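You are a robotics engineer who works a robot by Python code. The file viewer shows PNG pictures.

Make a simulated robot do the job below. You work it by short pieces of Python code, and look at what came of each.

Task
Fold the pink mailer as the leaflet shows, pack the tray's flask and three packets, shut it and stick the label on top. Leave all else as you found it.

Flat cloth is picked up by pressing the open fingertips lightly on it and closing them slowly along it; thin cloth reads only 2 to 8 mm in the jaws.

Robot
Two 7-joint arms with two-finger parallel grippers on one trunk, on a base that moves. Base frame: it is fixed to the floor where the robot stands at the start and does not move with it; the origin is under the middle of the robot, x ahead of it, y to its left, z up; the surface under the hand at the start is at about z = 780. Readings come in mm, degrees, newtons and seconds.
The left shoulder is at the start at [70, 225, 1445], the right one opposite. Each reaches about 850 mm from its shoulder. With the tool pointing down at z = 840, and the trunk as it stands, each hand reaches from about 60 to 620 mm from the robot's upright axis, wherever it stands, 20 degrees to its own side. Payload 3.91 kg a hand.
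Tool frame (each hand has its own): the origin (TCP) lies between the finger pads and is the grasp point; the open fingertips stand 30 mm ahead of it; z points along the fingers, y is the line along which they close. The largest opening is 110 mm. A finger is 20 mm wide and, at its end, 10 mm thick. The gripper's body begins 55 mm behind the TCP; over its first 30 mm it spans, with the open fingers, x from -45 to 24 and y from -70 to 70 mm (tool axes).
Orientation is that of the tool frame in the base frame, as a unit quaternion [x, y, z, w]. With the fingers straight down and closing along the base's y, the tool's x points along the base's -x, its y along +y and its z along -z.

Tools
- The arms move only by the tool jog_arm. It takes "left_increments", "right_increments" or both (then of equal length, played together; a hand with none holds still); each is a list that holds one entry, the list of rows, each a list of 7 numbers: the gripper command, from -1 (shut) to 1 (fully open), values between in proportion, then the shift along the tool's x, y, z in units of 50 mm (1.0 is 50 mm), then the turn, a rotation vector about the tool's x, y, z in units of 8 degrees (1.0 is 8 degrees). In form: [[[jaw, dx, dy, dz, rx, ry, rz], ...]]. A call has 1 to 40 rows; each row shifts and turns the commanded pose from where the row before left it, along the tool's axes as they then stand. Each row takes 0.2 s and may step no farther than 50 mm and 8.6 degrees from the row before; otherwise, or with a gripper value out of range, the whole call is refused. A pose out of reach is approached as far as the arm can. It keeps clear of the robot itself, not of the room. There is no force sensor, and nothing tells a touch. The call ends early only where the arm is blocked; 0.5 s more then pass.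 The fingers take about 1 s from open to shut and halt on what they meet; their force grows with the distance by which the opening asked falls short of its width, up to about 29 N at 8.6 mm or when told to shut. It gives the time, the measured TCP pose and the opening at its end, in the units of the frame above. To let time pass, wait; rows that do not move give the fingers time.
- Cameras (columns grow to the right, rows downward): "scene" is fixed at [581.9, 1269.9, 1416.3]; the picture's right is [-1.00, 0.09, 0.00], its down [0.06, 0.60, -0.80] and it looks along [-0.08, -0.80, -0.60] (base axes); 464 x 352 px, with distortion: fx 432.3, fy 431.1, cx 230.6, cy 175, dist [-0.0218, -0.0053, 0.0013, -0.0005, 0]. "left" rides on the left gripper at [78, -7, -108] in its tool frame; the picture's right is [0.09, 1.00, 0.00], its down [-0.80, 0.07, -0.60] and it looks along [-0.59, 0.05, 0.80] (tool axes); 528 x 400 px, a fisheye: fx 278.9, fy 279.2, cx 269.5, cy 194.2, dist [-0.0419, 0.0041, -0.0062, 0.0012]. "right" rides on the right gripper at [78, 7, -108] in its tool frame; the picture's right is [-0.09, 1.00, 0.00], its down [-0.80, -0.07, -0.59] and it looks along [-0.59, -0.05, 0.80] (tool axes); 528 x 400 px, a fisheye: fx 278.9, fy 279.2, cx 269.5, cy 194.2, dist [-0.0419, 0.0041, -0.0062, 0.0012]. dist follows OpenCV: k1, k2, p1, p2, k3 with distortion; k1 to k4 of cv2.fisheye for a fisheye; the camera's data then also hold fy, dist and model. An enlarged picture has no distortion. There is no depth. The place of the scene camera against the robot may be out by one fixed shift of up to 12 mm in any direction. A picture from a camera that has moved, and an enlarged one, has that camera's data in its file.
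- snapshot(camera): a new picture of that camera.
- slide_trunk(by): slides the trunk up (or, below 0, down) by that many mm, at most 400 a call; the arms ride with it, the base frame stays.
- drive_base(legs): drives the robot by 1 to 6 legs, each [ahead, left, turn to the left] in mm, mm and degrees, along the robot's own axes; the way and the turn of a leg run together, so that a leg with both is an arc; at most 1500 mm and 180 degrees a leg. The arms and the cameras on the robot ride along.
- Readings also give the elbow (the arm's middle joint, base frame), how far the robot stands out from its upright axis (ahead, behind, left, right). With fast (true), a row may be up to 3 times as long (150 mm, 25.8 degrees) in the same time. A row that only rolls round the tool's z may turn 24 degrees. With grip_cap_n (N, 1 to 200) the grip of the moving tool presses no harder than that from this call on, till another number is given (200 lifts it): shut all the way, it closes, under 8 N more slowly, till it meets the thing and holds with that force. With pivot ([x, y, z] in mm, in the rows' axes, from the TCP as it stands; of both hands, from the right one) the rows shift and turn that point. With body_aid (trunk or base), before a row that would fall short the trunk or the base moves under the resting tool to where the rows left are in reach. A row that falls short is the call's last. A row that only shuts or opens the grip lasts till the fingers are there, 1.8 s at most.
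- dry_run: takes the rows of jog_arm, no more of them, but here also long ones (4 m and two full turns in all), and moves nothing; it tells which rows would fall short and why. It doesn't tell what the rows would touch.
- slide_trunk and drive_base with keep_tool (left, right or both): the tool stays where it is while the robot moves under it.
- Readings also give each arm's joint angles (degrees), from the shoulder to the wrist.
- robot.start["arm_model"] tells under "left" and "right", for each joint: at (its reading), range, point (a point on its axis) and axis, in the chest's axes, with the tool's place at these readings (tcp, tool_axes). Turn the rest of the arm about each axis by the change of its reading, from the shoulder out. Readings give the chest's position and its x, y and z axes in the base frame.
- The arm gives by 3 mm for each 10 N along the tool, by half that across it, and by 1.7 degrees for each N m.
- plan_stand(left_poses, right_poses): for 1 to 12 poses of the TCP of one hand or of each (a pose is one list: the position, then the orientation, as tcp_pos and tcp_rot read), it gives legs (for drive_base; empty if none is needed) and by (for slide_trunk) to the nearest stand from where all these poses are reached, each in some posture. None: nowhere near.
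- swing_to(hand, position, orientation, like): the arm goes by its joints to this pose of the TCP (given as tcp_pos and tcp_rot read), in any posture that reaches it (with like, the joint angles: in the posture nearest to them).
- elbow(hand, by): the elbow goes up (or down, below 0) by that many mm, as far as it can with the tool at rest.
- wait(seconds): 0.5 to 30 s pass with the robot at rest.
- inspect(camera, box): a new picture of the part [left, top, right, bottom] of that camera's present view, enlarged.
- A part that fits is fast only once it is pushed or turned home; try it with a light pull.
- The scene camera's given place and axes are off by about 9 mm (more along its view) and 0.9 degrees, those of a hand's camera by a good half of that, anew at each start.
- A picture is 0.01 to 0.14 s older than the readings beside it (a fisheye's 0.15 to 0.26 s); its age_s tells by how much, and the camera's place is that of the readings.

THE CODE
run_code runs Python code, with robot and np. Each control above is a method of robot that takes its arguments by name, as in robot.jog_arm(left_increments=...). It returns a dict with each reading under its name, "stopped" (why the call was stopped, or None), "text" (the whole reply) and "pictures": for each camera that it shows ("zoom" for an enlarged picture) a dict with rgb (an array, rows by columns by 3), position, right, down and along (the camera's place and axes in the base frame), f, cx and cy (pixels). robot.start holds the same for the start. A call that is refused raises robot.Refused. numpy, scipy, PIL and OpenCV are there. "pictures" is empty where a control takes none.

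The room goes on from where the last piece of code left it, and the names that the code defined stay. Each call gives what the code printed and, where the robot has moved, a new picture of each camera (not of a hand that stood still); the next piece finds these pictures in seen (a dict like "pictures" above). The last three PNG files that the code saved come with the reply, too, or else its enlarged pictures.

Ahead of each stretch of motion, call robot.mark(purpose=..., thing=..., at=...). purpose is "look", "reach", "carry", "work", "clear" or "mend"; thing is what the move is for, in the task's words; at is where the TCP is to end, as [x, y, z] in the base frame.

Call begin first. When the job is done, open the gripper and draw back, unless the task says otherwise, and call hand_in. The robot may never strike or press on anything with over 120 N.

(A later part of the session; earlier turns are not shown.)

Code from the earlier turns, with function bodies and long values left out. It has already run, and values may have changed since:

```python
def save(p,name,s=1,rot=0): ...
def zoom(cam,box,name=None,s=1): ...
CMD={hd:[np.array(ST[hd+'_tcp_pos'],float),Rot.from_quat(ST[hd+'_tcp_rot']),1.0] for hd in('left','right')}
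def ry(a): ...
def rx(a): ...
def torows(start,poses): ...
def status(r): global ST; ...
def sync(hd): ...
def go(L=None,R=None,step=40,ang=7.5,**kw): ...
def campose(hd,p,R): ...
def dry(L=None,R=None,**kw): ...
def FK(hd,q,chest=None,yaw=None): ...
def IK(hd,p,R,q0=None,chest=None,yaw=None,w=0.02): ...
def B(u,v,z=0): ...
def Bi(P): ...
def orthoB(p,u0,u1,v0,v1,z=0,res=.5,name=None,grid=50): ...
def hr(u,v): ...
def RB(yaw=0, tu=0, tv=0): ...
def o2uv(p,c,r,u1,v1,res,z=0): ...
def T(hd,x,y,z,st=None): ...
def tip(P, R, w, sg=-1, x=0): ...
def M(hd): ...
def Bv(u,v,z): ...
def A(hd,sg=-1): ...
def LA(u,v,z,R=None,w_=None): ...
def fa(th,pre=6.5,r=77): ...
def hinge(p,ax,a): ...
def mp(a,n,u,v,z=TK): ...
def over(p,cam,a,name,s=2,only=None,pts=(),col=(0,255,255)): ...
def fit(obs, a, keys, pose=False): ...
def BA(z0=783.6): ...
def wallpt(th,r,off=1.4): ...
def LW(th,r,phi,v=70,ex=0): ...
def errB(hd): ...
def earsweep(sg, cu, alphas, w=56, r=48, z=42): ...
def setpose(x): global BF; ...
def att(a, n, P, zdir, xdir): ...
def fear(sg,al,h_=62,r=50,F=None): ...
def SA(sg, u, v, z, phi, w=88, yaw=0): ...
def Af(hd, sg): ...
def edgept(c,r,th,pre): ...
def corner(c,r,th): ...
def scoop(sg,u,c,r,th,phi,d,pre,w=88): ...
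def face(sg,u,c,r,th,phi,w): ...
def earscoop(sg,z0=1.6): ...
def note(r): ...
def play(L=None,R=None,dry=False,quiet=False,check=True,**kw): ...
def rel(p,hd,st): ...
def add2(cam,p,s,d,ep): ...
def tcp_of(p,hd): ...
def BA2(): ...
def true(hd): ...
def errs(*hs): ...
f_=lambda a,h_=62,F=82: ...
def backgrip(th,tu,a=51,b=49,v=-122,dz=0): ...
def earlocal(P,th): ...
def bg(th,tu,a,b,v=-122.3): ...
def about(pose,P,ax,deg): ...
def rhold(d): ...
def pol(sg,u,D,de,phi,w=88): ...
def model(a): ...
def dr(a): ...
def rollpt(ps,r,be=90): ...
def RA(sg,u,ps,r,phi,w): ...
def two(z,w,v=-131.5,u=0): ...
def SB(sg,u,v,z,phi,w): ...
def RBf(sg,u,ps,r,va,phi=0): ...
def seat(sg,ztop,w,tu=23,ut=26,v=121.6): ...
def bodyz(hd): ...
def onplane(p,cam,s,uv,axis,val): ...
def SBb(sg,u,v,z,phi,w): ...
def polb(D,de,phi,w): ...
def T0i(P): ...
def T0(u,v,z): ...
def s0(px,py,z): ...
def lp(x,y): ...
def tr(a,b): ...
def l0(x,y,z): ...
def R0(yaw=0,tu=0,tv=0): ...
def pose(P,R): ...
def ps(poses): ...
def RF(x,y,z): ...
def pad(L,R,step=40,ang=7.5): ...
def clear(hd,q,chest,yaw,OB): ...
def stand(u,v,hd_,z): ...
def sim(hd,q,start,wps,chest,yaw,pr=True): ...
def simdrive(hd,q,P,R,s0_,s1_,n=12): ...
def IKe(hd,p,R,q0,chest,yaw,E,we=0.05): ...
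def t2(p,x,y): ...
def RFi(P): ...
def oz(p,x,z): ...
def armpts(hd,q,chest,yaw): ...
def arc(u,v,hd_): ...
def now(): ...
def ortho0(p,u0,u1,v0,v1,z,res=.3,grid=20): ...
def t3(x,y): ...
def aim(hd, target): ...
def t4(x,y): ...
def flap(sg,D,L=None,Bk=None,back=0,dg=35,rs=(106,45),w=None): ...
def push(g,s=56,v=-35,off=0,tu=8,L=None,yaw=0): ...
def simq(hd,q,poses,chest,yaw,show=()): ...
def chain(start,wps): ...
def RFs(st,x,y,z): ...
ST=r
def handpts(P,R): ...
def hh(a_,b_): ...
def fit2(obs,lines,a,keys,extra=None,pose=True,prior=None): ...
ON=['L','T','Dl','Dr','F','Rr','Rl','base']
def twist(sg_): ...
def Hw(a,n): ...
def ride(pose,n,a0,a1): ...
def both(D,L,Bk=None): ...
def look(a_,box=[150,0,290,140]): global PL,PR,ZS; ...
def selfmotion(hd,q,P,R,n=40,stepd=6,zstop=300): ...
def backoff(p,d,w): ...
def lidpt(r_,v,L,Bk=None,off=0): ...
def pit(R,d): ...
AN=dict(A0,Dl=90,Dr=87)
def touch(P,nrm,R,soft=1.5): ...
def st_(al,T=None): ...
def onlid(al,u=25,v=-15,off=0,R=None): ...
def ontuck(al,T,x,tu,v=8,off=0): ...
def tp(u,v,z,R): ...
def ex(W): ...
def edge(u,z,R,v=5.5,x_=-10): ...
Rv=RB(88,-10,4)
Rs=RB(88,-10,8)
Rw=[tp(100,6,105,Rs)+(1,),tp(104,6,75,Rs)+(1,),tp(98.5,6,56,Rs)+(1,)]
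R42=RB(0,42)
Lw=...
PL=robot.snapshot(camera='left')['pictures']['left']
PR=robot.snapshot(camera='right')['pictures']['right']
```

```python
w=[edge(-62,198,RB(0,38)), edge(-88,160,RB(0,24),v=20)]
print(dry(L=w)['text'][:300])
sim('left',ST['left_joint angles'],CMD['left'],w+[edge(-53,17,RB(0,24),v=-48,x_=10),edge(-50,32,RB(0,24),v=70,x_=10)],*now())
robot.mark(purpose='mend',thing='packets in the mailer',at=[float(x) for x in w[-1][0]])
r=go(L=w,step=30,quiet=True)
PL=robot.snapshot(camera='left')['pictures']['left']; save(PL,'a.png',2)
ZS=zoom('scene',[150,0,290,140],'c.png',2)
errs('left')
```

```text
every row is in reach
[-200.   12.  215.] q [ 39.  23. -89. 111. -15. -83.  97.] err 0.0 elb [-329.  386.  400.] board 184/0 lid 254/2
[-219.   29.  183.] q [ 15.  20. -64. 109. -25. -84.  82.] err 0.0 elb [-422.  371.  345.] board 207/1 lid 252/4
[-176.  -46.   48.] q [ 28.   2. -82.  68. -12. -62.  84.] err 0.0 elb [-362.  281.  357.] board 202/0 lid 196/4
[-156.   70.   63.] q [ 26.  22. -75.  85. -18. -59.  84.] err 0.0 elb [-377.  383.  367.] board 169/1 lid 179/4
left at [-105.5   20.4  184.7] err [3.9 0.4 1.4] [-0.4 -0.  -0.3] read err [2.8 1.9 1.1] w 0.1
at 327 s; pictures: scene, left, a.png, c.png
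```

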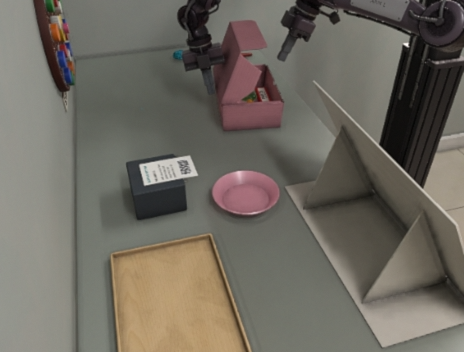

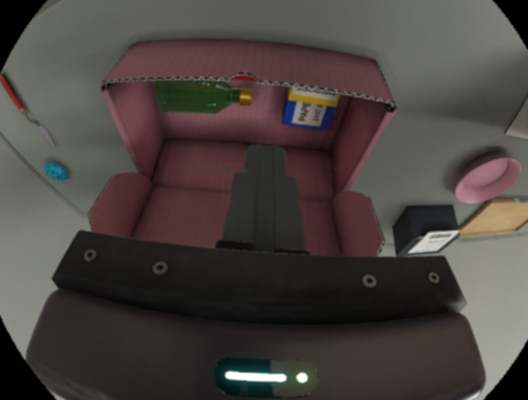

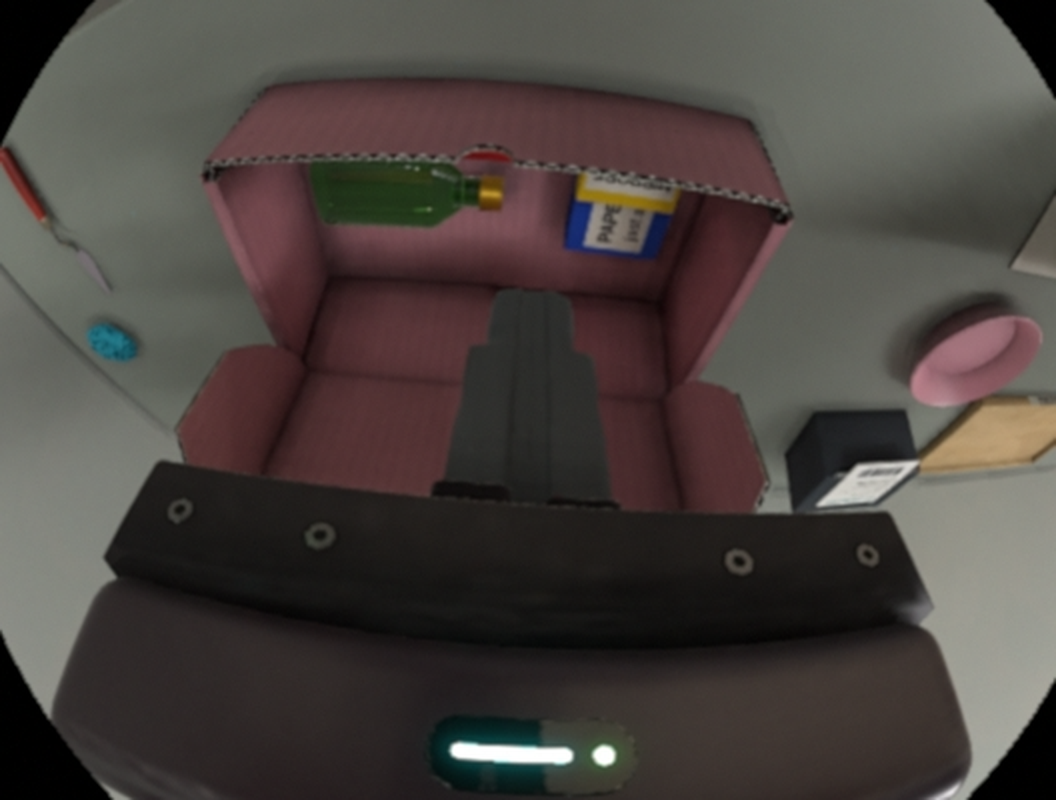

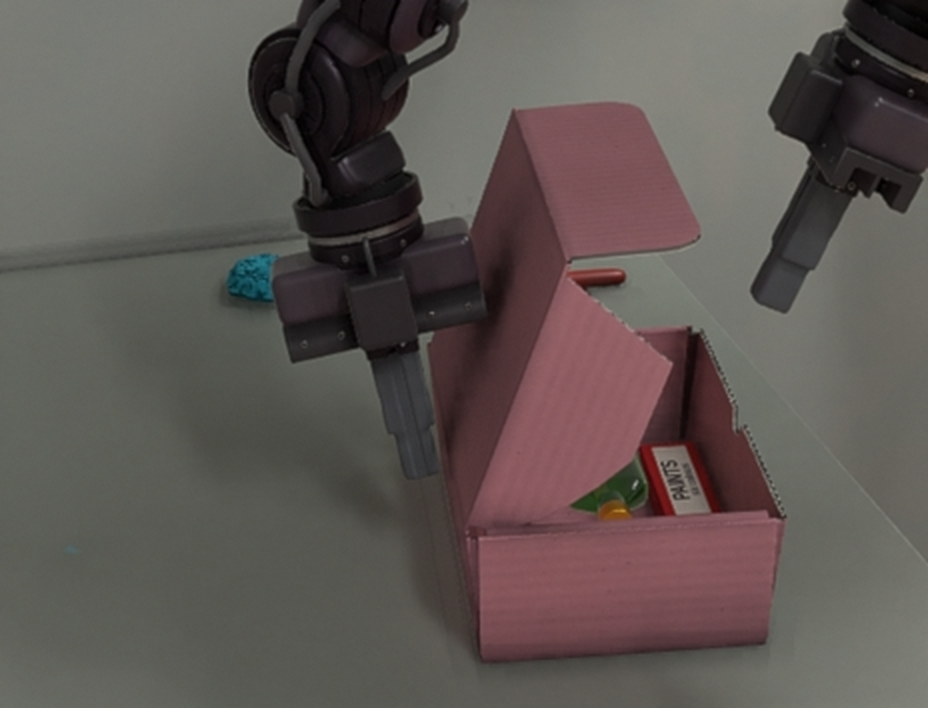

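```python
Z=zoom('left',[260,60,380,150],'a.png',2)
Z2=zoom('left',[130,50,270,140],'b.png',2)
a_=st_(68,60)
over(PL,'left',a_,'c.png',2,only=ON)
print(Z['rgb'].shape,Z2['rgb'].shape)
```

```text
(528, 528, 3) (528, 528, 3)
at 327 s; pictures: a.png, b.png, c.png
```

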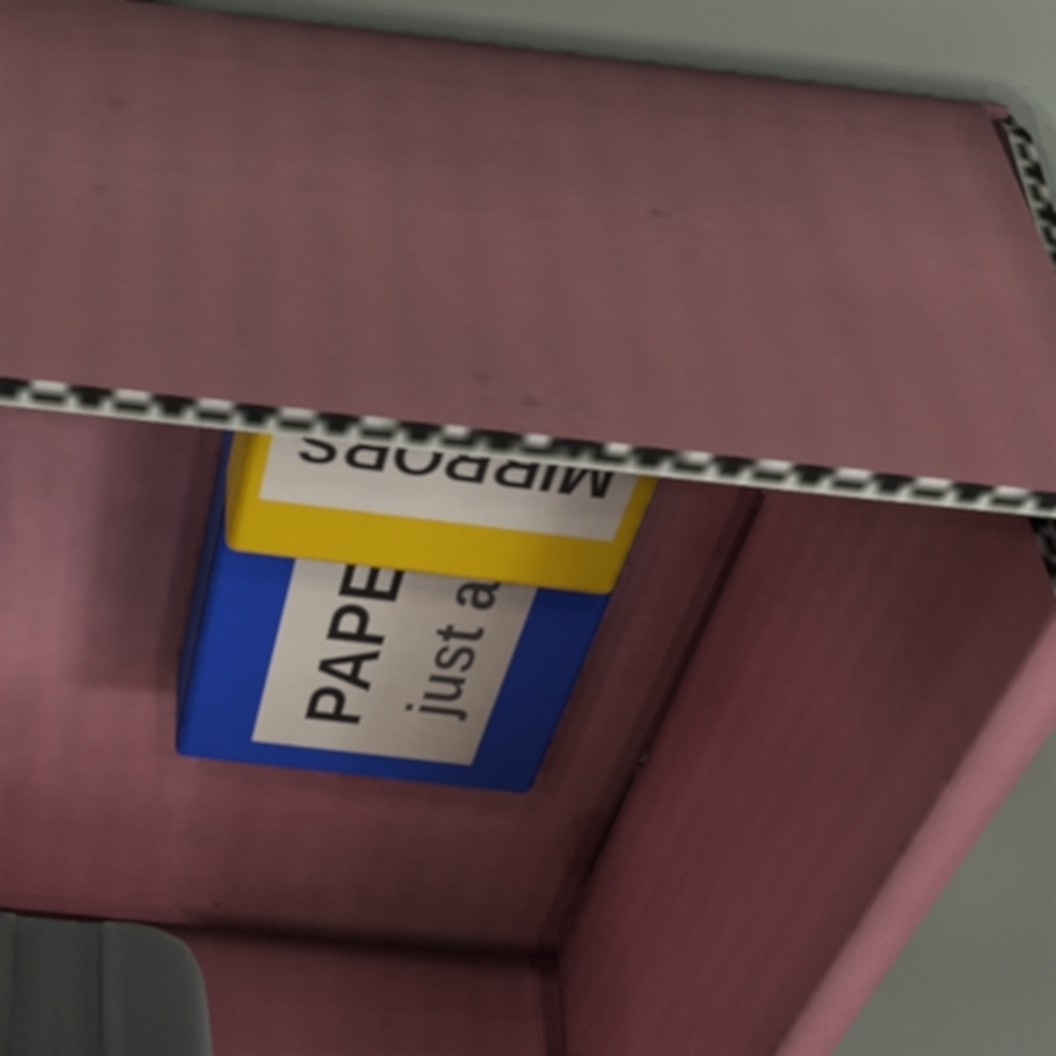

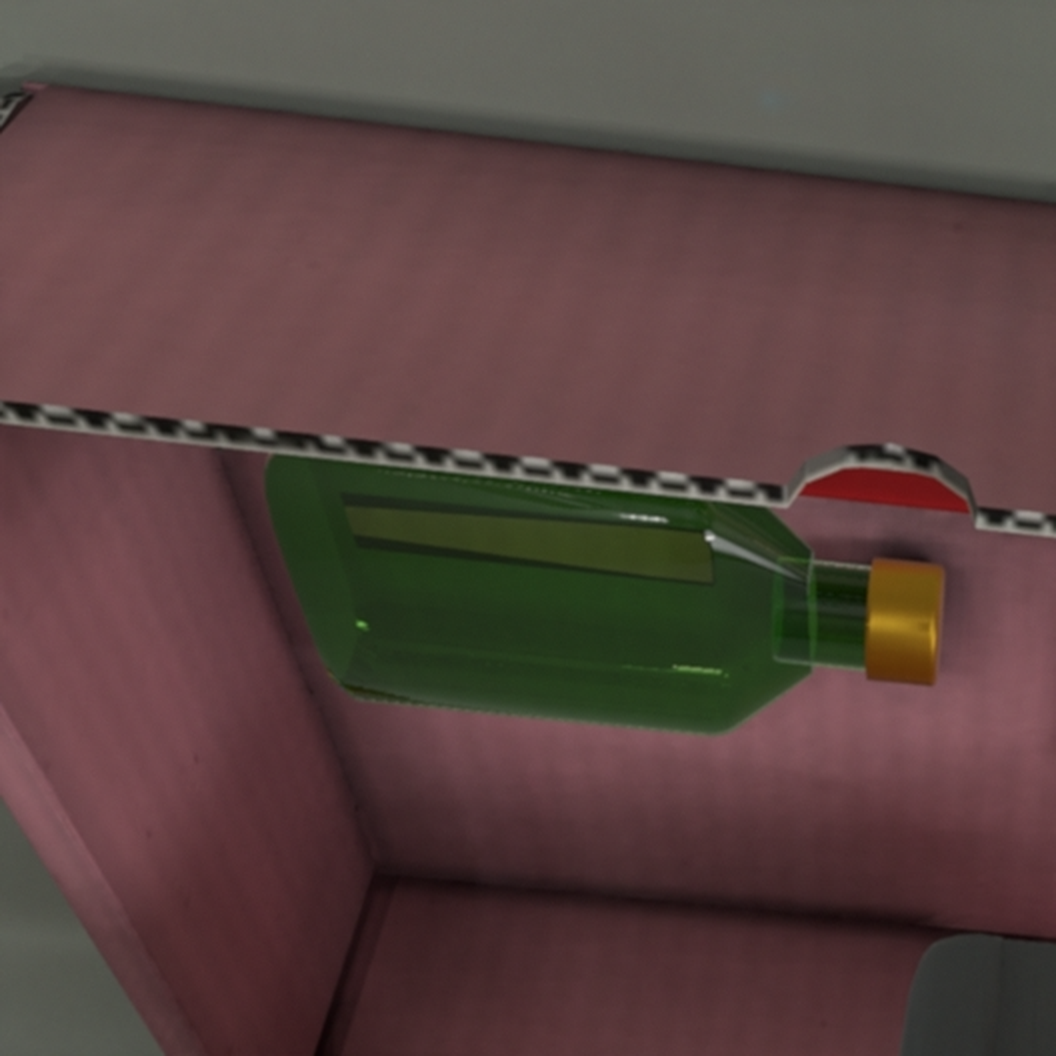

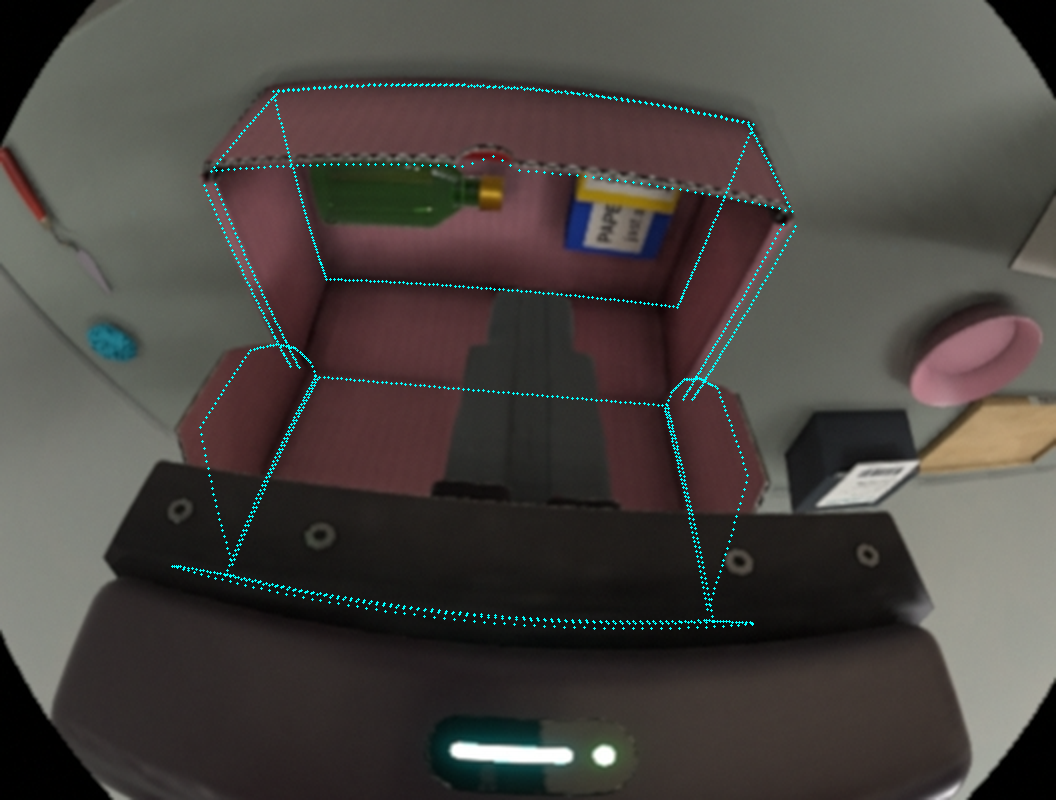

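```python
for nm,p,uv,z in [('yel rear R',Z,(230,548),34),('yel rear L',Z,(612,592),34),('blue rear R',Z,(178,753),19.3),('blue rear L',Z,(530,791),19.3),('red rear',Z2,(885,505),19.3),('flask rear a',Z2,(360,700),22),('flask rear b',Z2,(720,735),22),('wall top in',Z,(400,450),78),('wall top in',Z2,(400,462),78),('wall top out',Z,(400,420),78),('front bottom',Z,(600,60),0),('front bottom',Z2,(500,135),0),('floor back corner',Z,(553,958),3.3),('floor back corner',Z2,(378,875),3.3),('floor/left wall',Z,(700,630),3.3)]:
    print(nm,onplane(p,'left',2,uv,2,z).round(1))
Z3=zoom('left',[75,155,175,245],'a.png',2);Z4=zoom('left',[310,165,400,255],'b.png',2)
ZS2=zoom('scene',[215,55,275,115],'c.png',2)
```

```text
yel rear R [-33.7  39.6  34. ]
yel rear L [-32.7  89.   34. ]
blue rear R [17.9 38.9 19.3]
blue rear L [18.9 93.2 19.3]
red rear [-42.7  -7.4  19.3]
flask rear a [   6.2 -101.3   22. ]
flask rear b [  6.4 -37.3  22. ]
wall top in [-84.5  49.3  78. ]
wall top in [-86.2 -57.2  78. ]
wall top out [-87.8  48.6  78. ]
front bottom [-79.7  76.    0. ]
front bottom [-81.6 -63.2   0. ]
floor back corner [ 76.5 113.9   3.3]
floor back corner [  75.7 -121.3    3.3]
floor/left wall [ -1.  114.4   3.3]
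at 327 s; pictures: a.png, b.png, c.png
```

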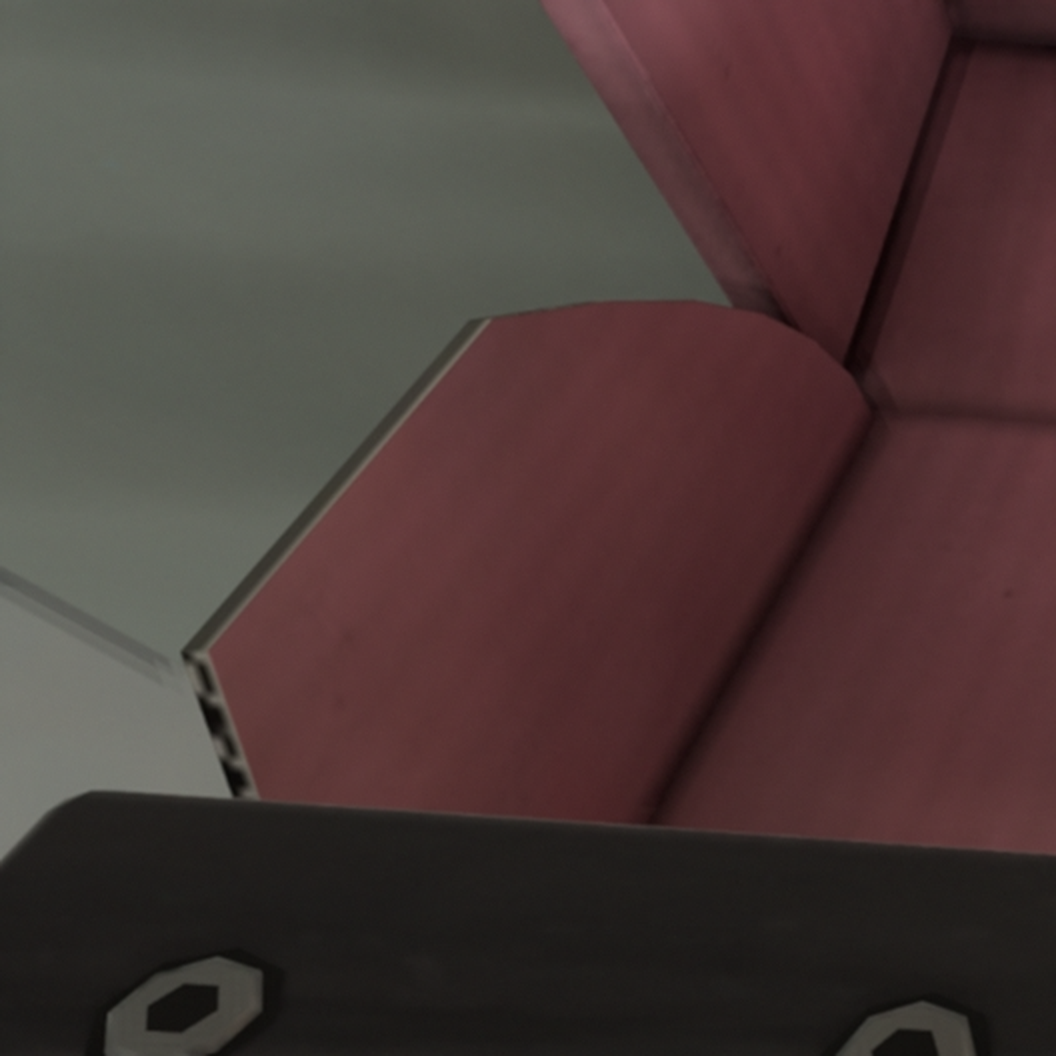

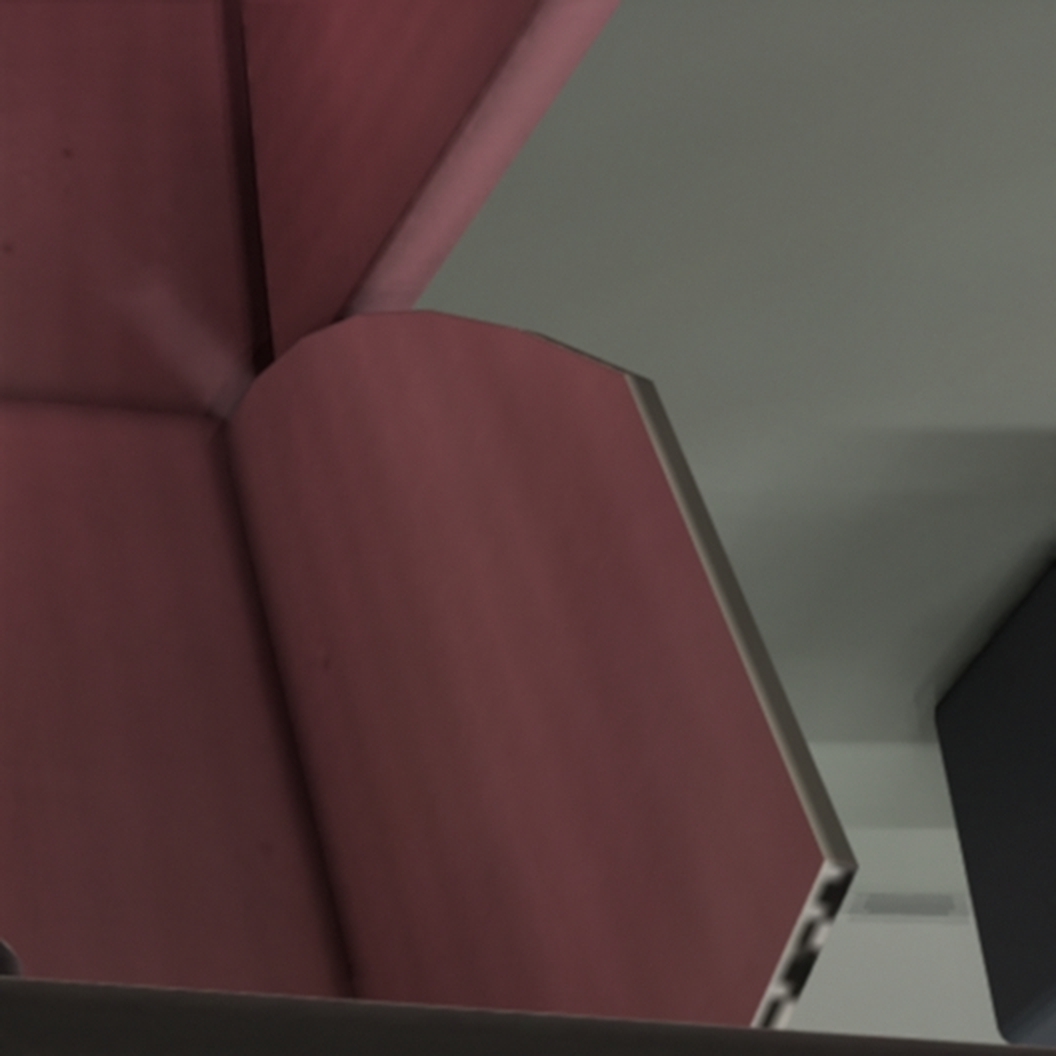

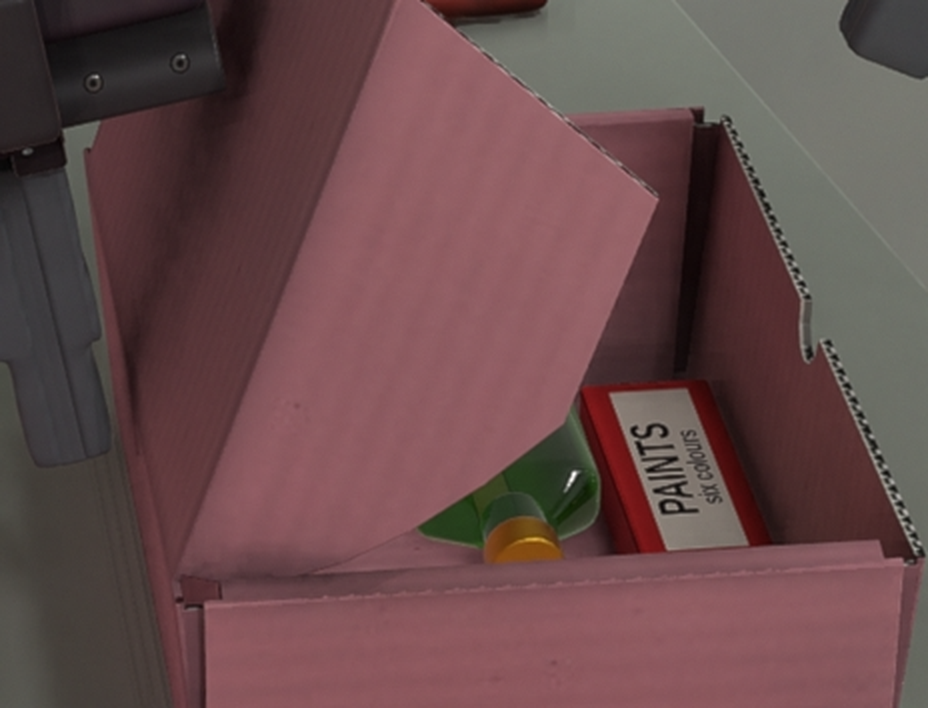

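```python
Rb=RB(0,30)
w=[edge(-62,95,RB(0,27),v=52,x_=10), edge(-19,27,Rb,v=65,x_=10)]
robot.mark(purpose='mend',thing='blue and yellow packets',at=[float(x) for x in w[-1][0]])
r=go(L=w,step=32,quiet=True)
PL=robot.snapshot(camera='left')['pictures']['left']; save(PL,'a.png',2)
ZS=zoom('scene',[150,0,290,140],'c.png',2)
errs('left')
P_,R_=true('left'); print('edge',Bi(P_+R_.apply([10,0,30])))
```

```text
left at [-25.5  64.3  59.3] err [-0.1 -0.7  1.3] [0.1 0.1 0.1] read err [-0.8  0.   0. ] w 0.1
edge [-19.2  64.4  28.3]
at 329 s; pictures: scene, left, a.png, c.png
```

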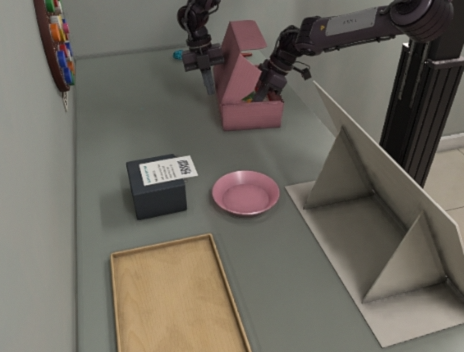

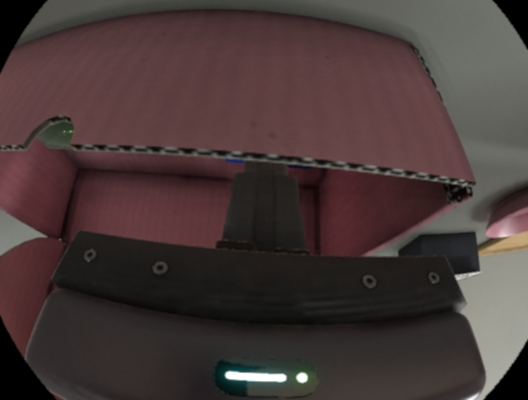

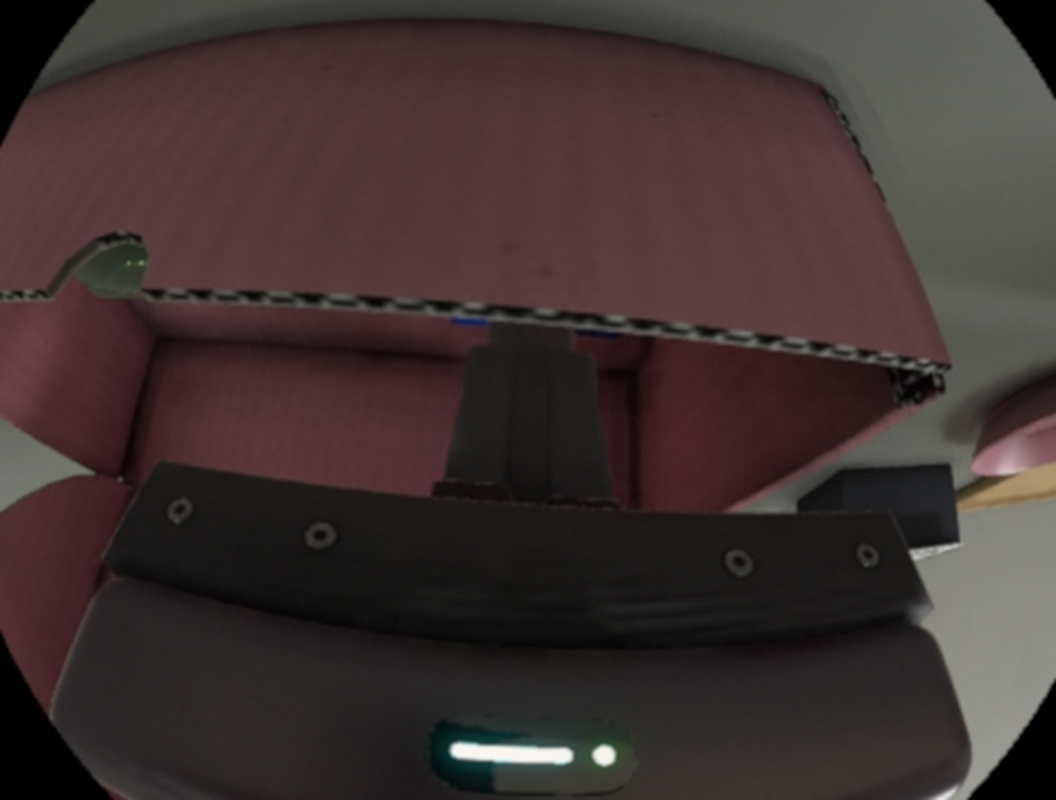

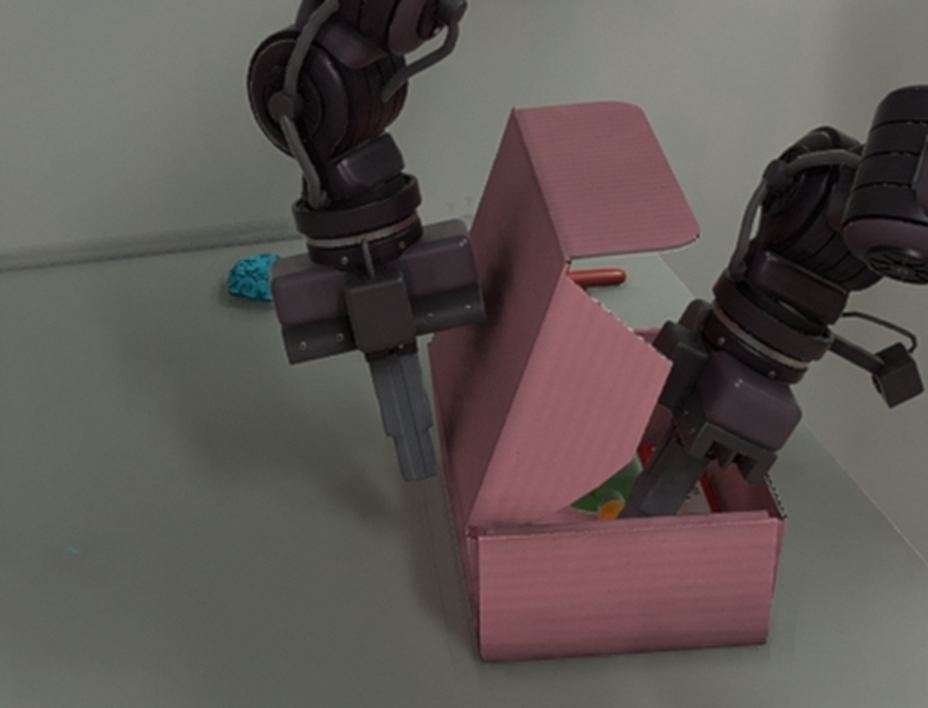

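```python
w=[edge(-17,15,Rb,v=65,x_=10)+(2,), edge(4,15,Rb,v=65,x_=10)+(4,)]
robot.mark(purpose='mend',thing='blue and yellow packets',at=[float(x) for x in w[-1][0]])
r=go(L=w,quiet=True)
PL=robot.snapshot(camera='left')['pictures']['left']; save(PL,'a.png',2)
ZS=zoom('scene',[150,0,290,140],'c.png',2)
errs('left')
P_,R_=true('left'); print('edge',Bi(P_+R_.apply([10,0,30])))
```

```text
left at [-1.8 63.8 51.6] err [ 0.5 -1.2  5.6] [-0.3  0.3 -0.2] read err [-0.8 -1.6  5.6] w 0.1
edge [ 4.4 63.6 20.6]
at 331 s; pictures: scene, left, a.png, c.png
```

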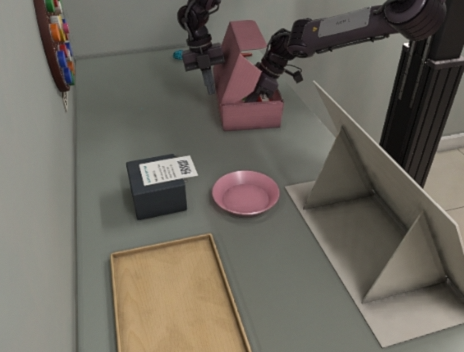

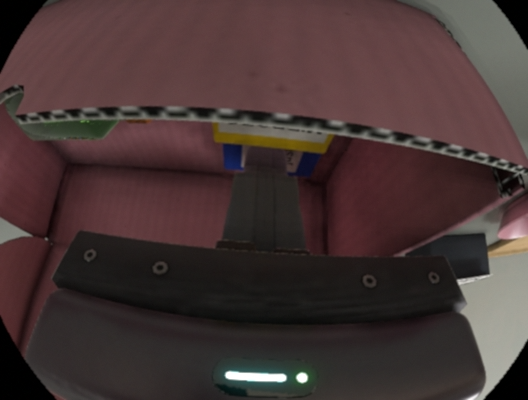

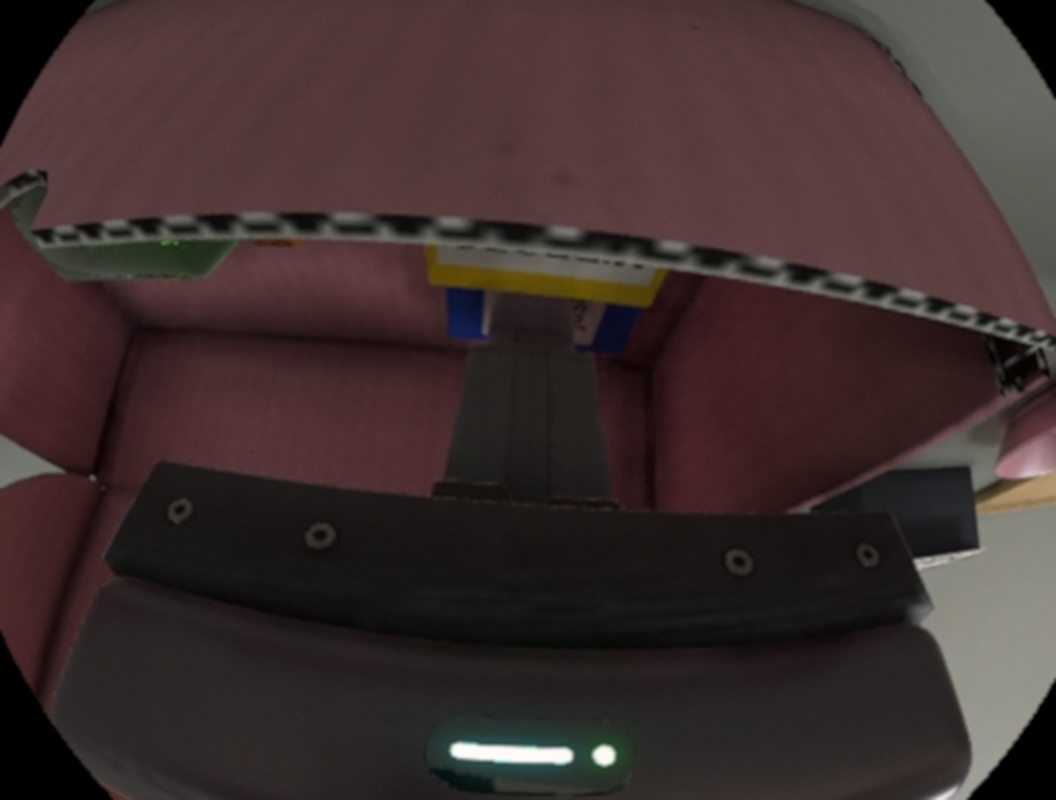

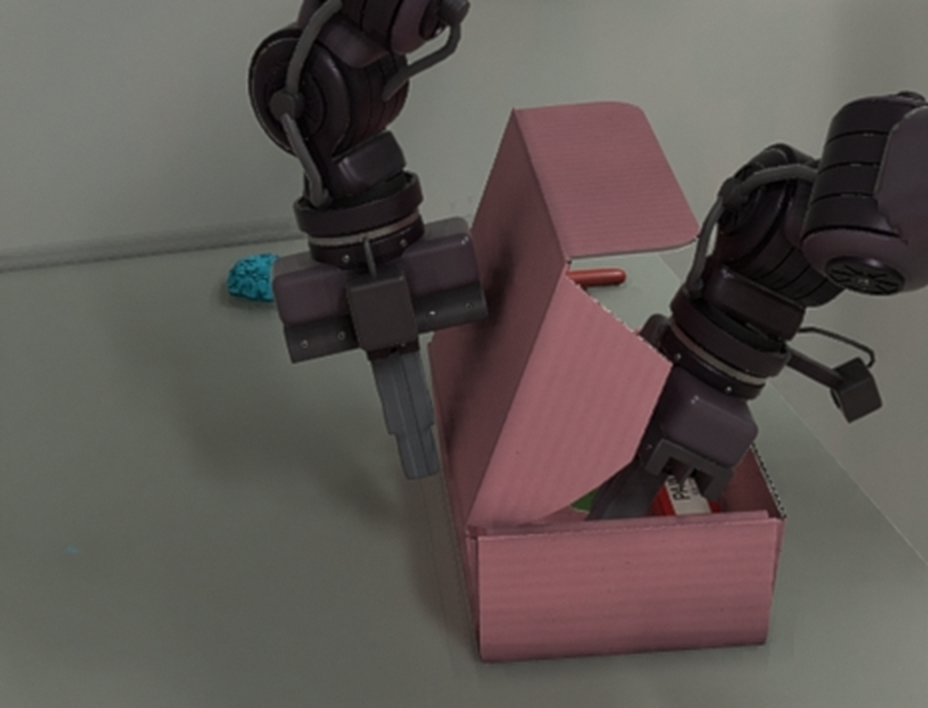

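```python
for nm,p,uv,z in [('yel rear R',PL,(431,284),35),('yel rear L',PL,(655,305),35),('blue rear R',PL,(449,338),20.3),('blue rear L',PL,(622,353),20.3),('floor back corner',PL,(645,367),3.3),('floor back corner',PL,(135,326),3.3)]:
    print(nm,onplane(p,'left',2,uv,2,z).round(1))
```

```text
yel rear R [-16.3  39.6  35. ]
yel rear L [-16.   89.5  35. ]
blue rear R [34.9 38.3 20.3]
blue rear L [34.9 92.8 20.3]
floor back corner [ 75.9 111.2   3.3]
floor back corner [  72.4 -121.7    3.3]
at 331 s; pictures: none, as the robot has not moved
```

```python
Rr_=RB(0,20)
w=[edge(3,42,Rb,v=52,x_=10), edge(-40,48,RB(0,23),v=-25,x_=10), edge(-55,29,Rr_,v=-57,x_=10)]
robot.mark(purpose='mend',thing='red packet and flask',at=[float(x) for x in w[-1][0]])
r=go(L=w,step=32,quiet=True)
PL=robot.snapshot(camera='left')['pictures']['left']; save(PL,'a.png',2)
ZS=zoom('scene',[205,45,285,125],'c.png',2)
errs('left')
P_,R_=true('left'); print('edge',Bi(P_+R_.apply([10,0,30])))
```

```text
left at [-53.2 -57.3  62. ] err [ 2.7 -0.3  1.4] [-0.3  0.2  0. ] read err [ 1.  -0.4  0.1] w 0.1
edge [-52.4 -57.5  30.4]
at 332 s; pictures: scene, left, a.png, c.png
```

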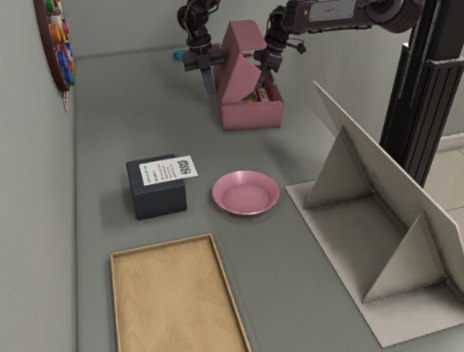

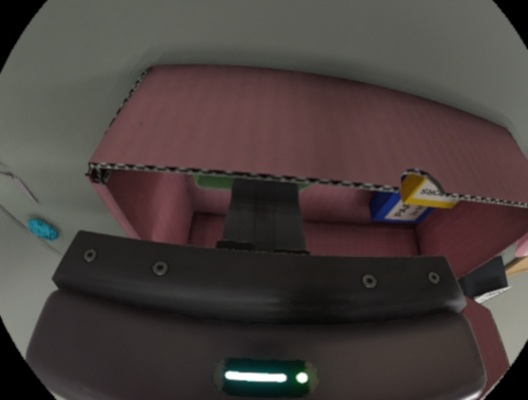

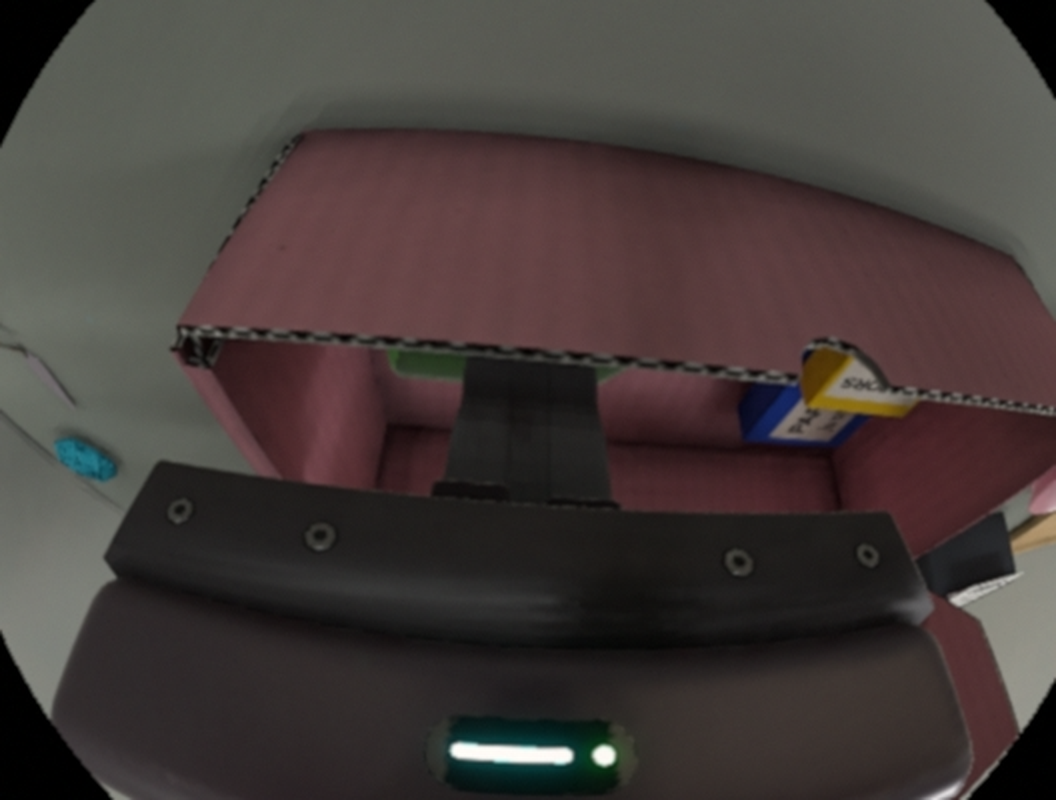

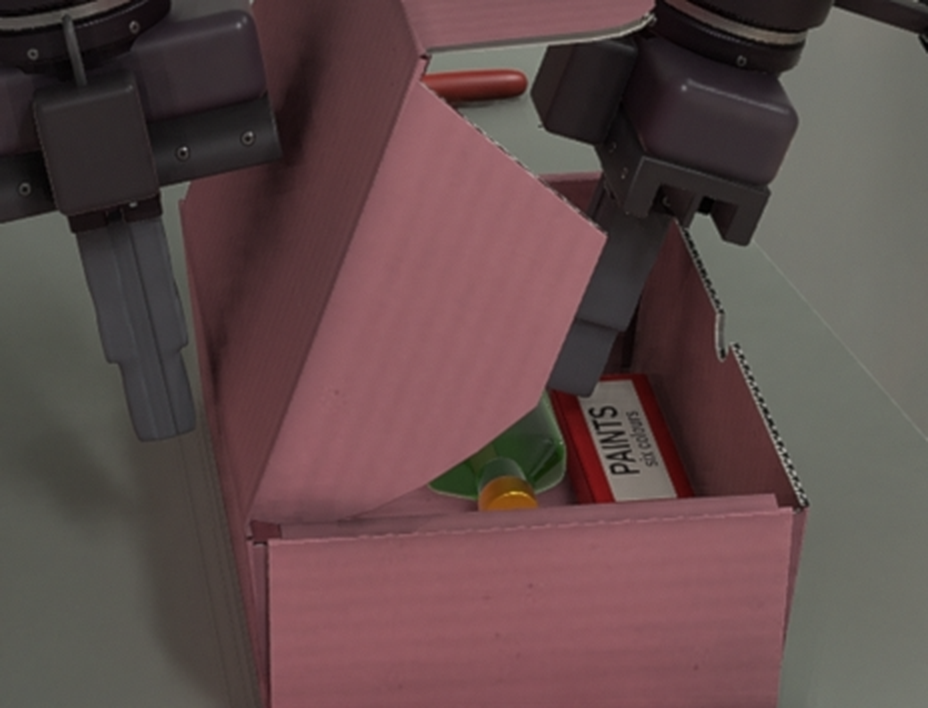

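```python
for nm,uv,z in [('text c',(625,438),20),('red far front',(645,374),20),('label far',(630,380),20),('red rear near',(590,500),20),('red front near',(692,497),20),('finger edge',(590,396),30.4),('cap',(507,497),14)]:
    print(nm,onplane(ZS,'scene',2,uv,2,z).round(1))
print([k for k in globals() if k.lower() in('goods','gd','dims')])
```

```text
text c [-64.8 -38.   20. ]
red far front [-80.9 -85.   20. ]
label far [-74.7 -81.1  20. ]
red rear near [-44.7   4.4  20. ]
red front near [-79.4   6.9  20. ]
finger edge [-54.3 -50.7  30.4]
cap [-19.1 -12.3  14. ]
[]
at 332 s; pictures: none, as the robot has not moved
```

```python
w=[edge(-58,16,Rr_,v=-51,x_=10)+(2,), edge(-37,16,Rr_,v=-51,x_=10)+(4,)]
robot.mark(purpose='mend',thing='red packet and flask',at=[float(x) for x in w[-1][0]])
r=go(L=w,quiet=True)
PL=robot.snapshot(camera='left')['pictures']['left']; save(PL,'a.png',2)
ZS=zoom('scene',[205,45,285,125],'c.png',2)
errs('left')
P_,R_=true('left'); print('edge',Bi(P_+R_.apply([10,0,30])))
```

```text
left at [-37.9 -53.4  54. ] err [-0.  -2.4  6.4] [-0.7  0.  -0.1] read err [-2.1 -2.8  5.8] w 0.1
edge [-37.  -53.8  22.4]
at 334 s; pictures: scene, left, a.png, c.png
```

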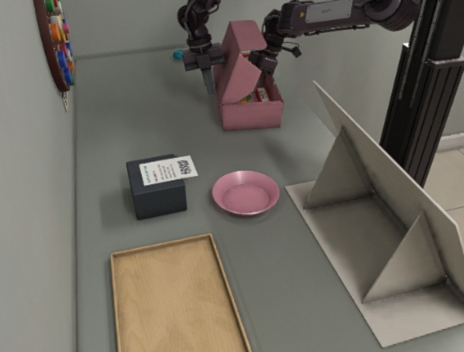

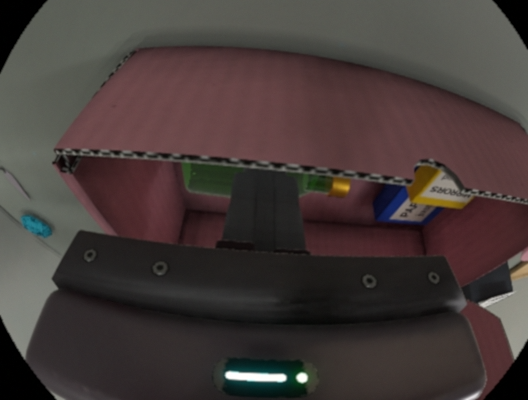

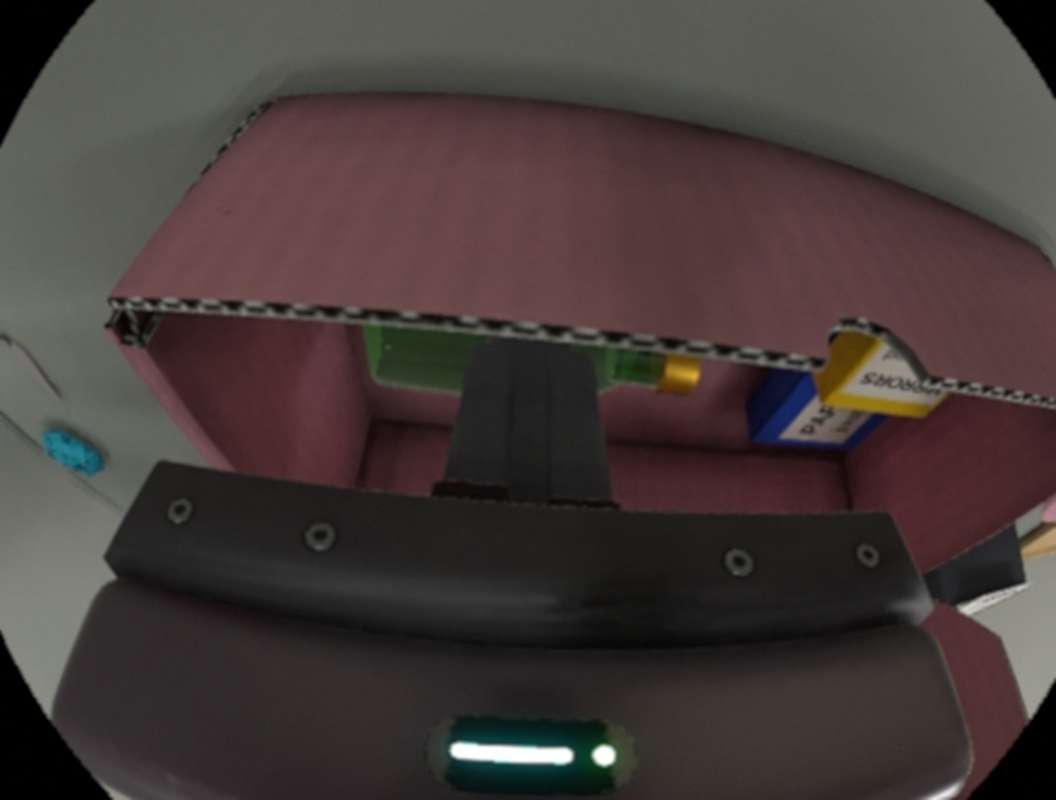

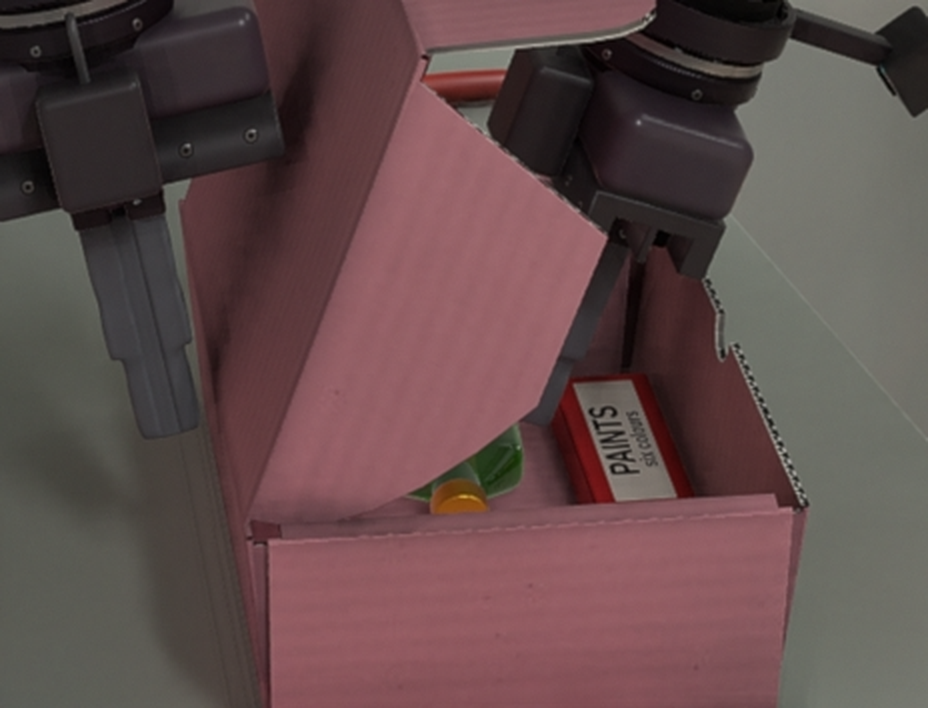

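```python
w=[edge(-40,27,Rr_,v=-49,x_=10), edge(-59,26,Rr_,v=-38,x_=10), edge(-59,16,Rr_,v=-37,x_=10)+(2,), edge(-41,16,Rr_,v=-37,x_=10)+(4,)]
robot.mark(purpose='mend',thing='red packet',at=[float(x) for x in w[-1][0]])
r=go(L=w,quiet=True)
PL=robot.snapshot(camera='left')['pictures']['left']; save(PL,'a.png',2)
ZS=zoom('scene',[205,45,285,125],'c.png',2)
errs('left')
P_,R_=true('left'); print('edge',Bi(P_+R_.apply([10,0,30])))
```

```text
left at [-40.8 -39.2  52.2] err [ 1.1 -2.2  4.6] [-0.4  0.3 -0.1] read err [ 0.2 -1.   3.5] w 0.1
edge [-40.1 -39.5  20.6]
at 336 s; pictures: scene, left, a.png, c.png
```

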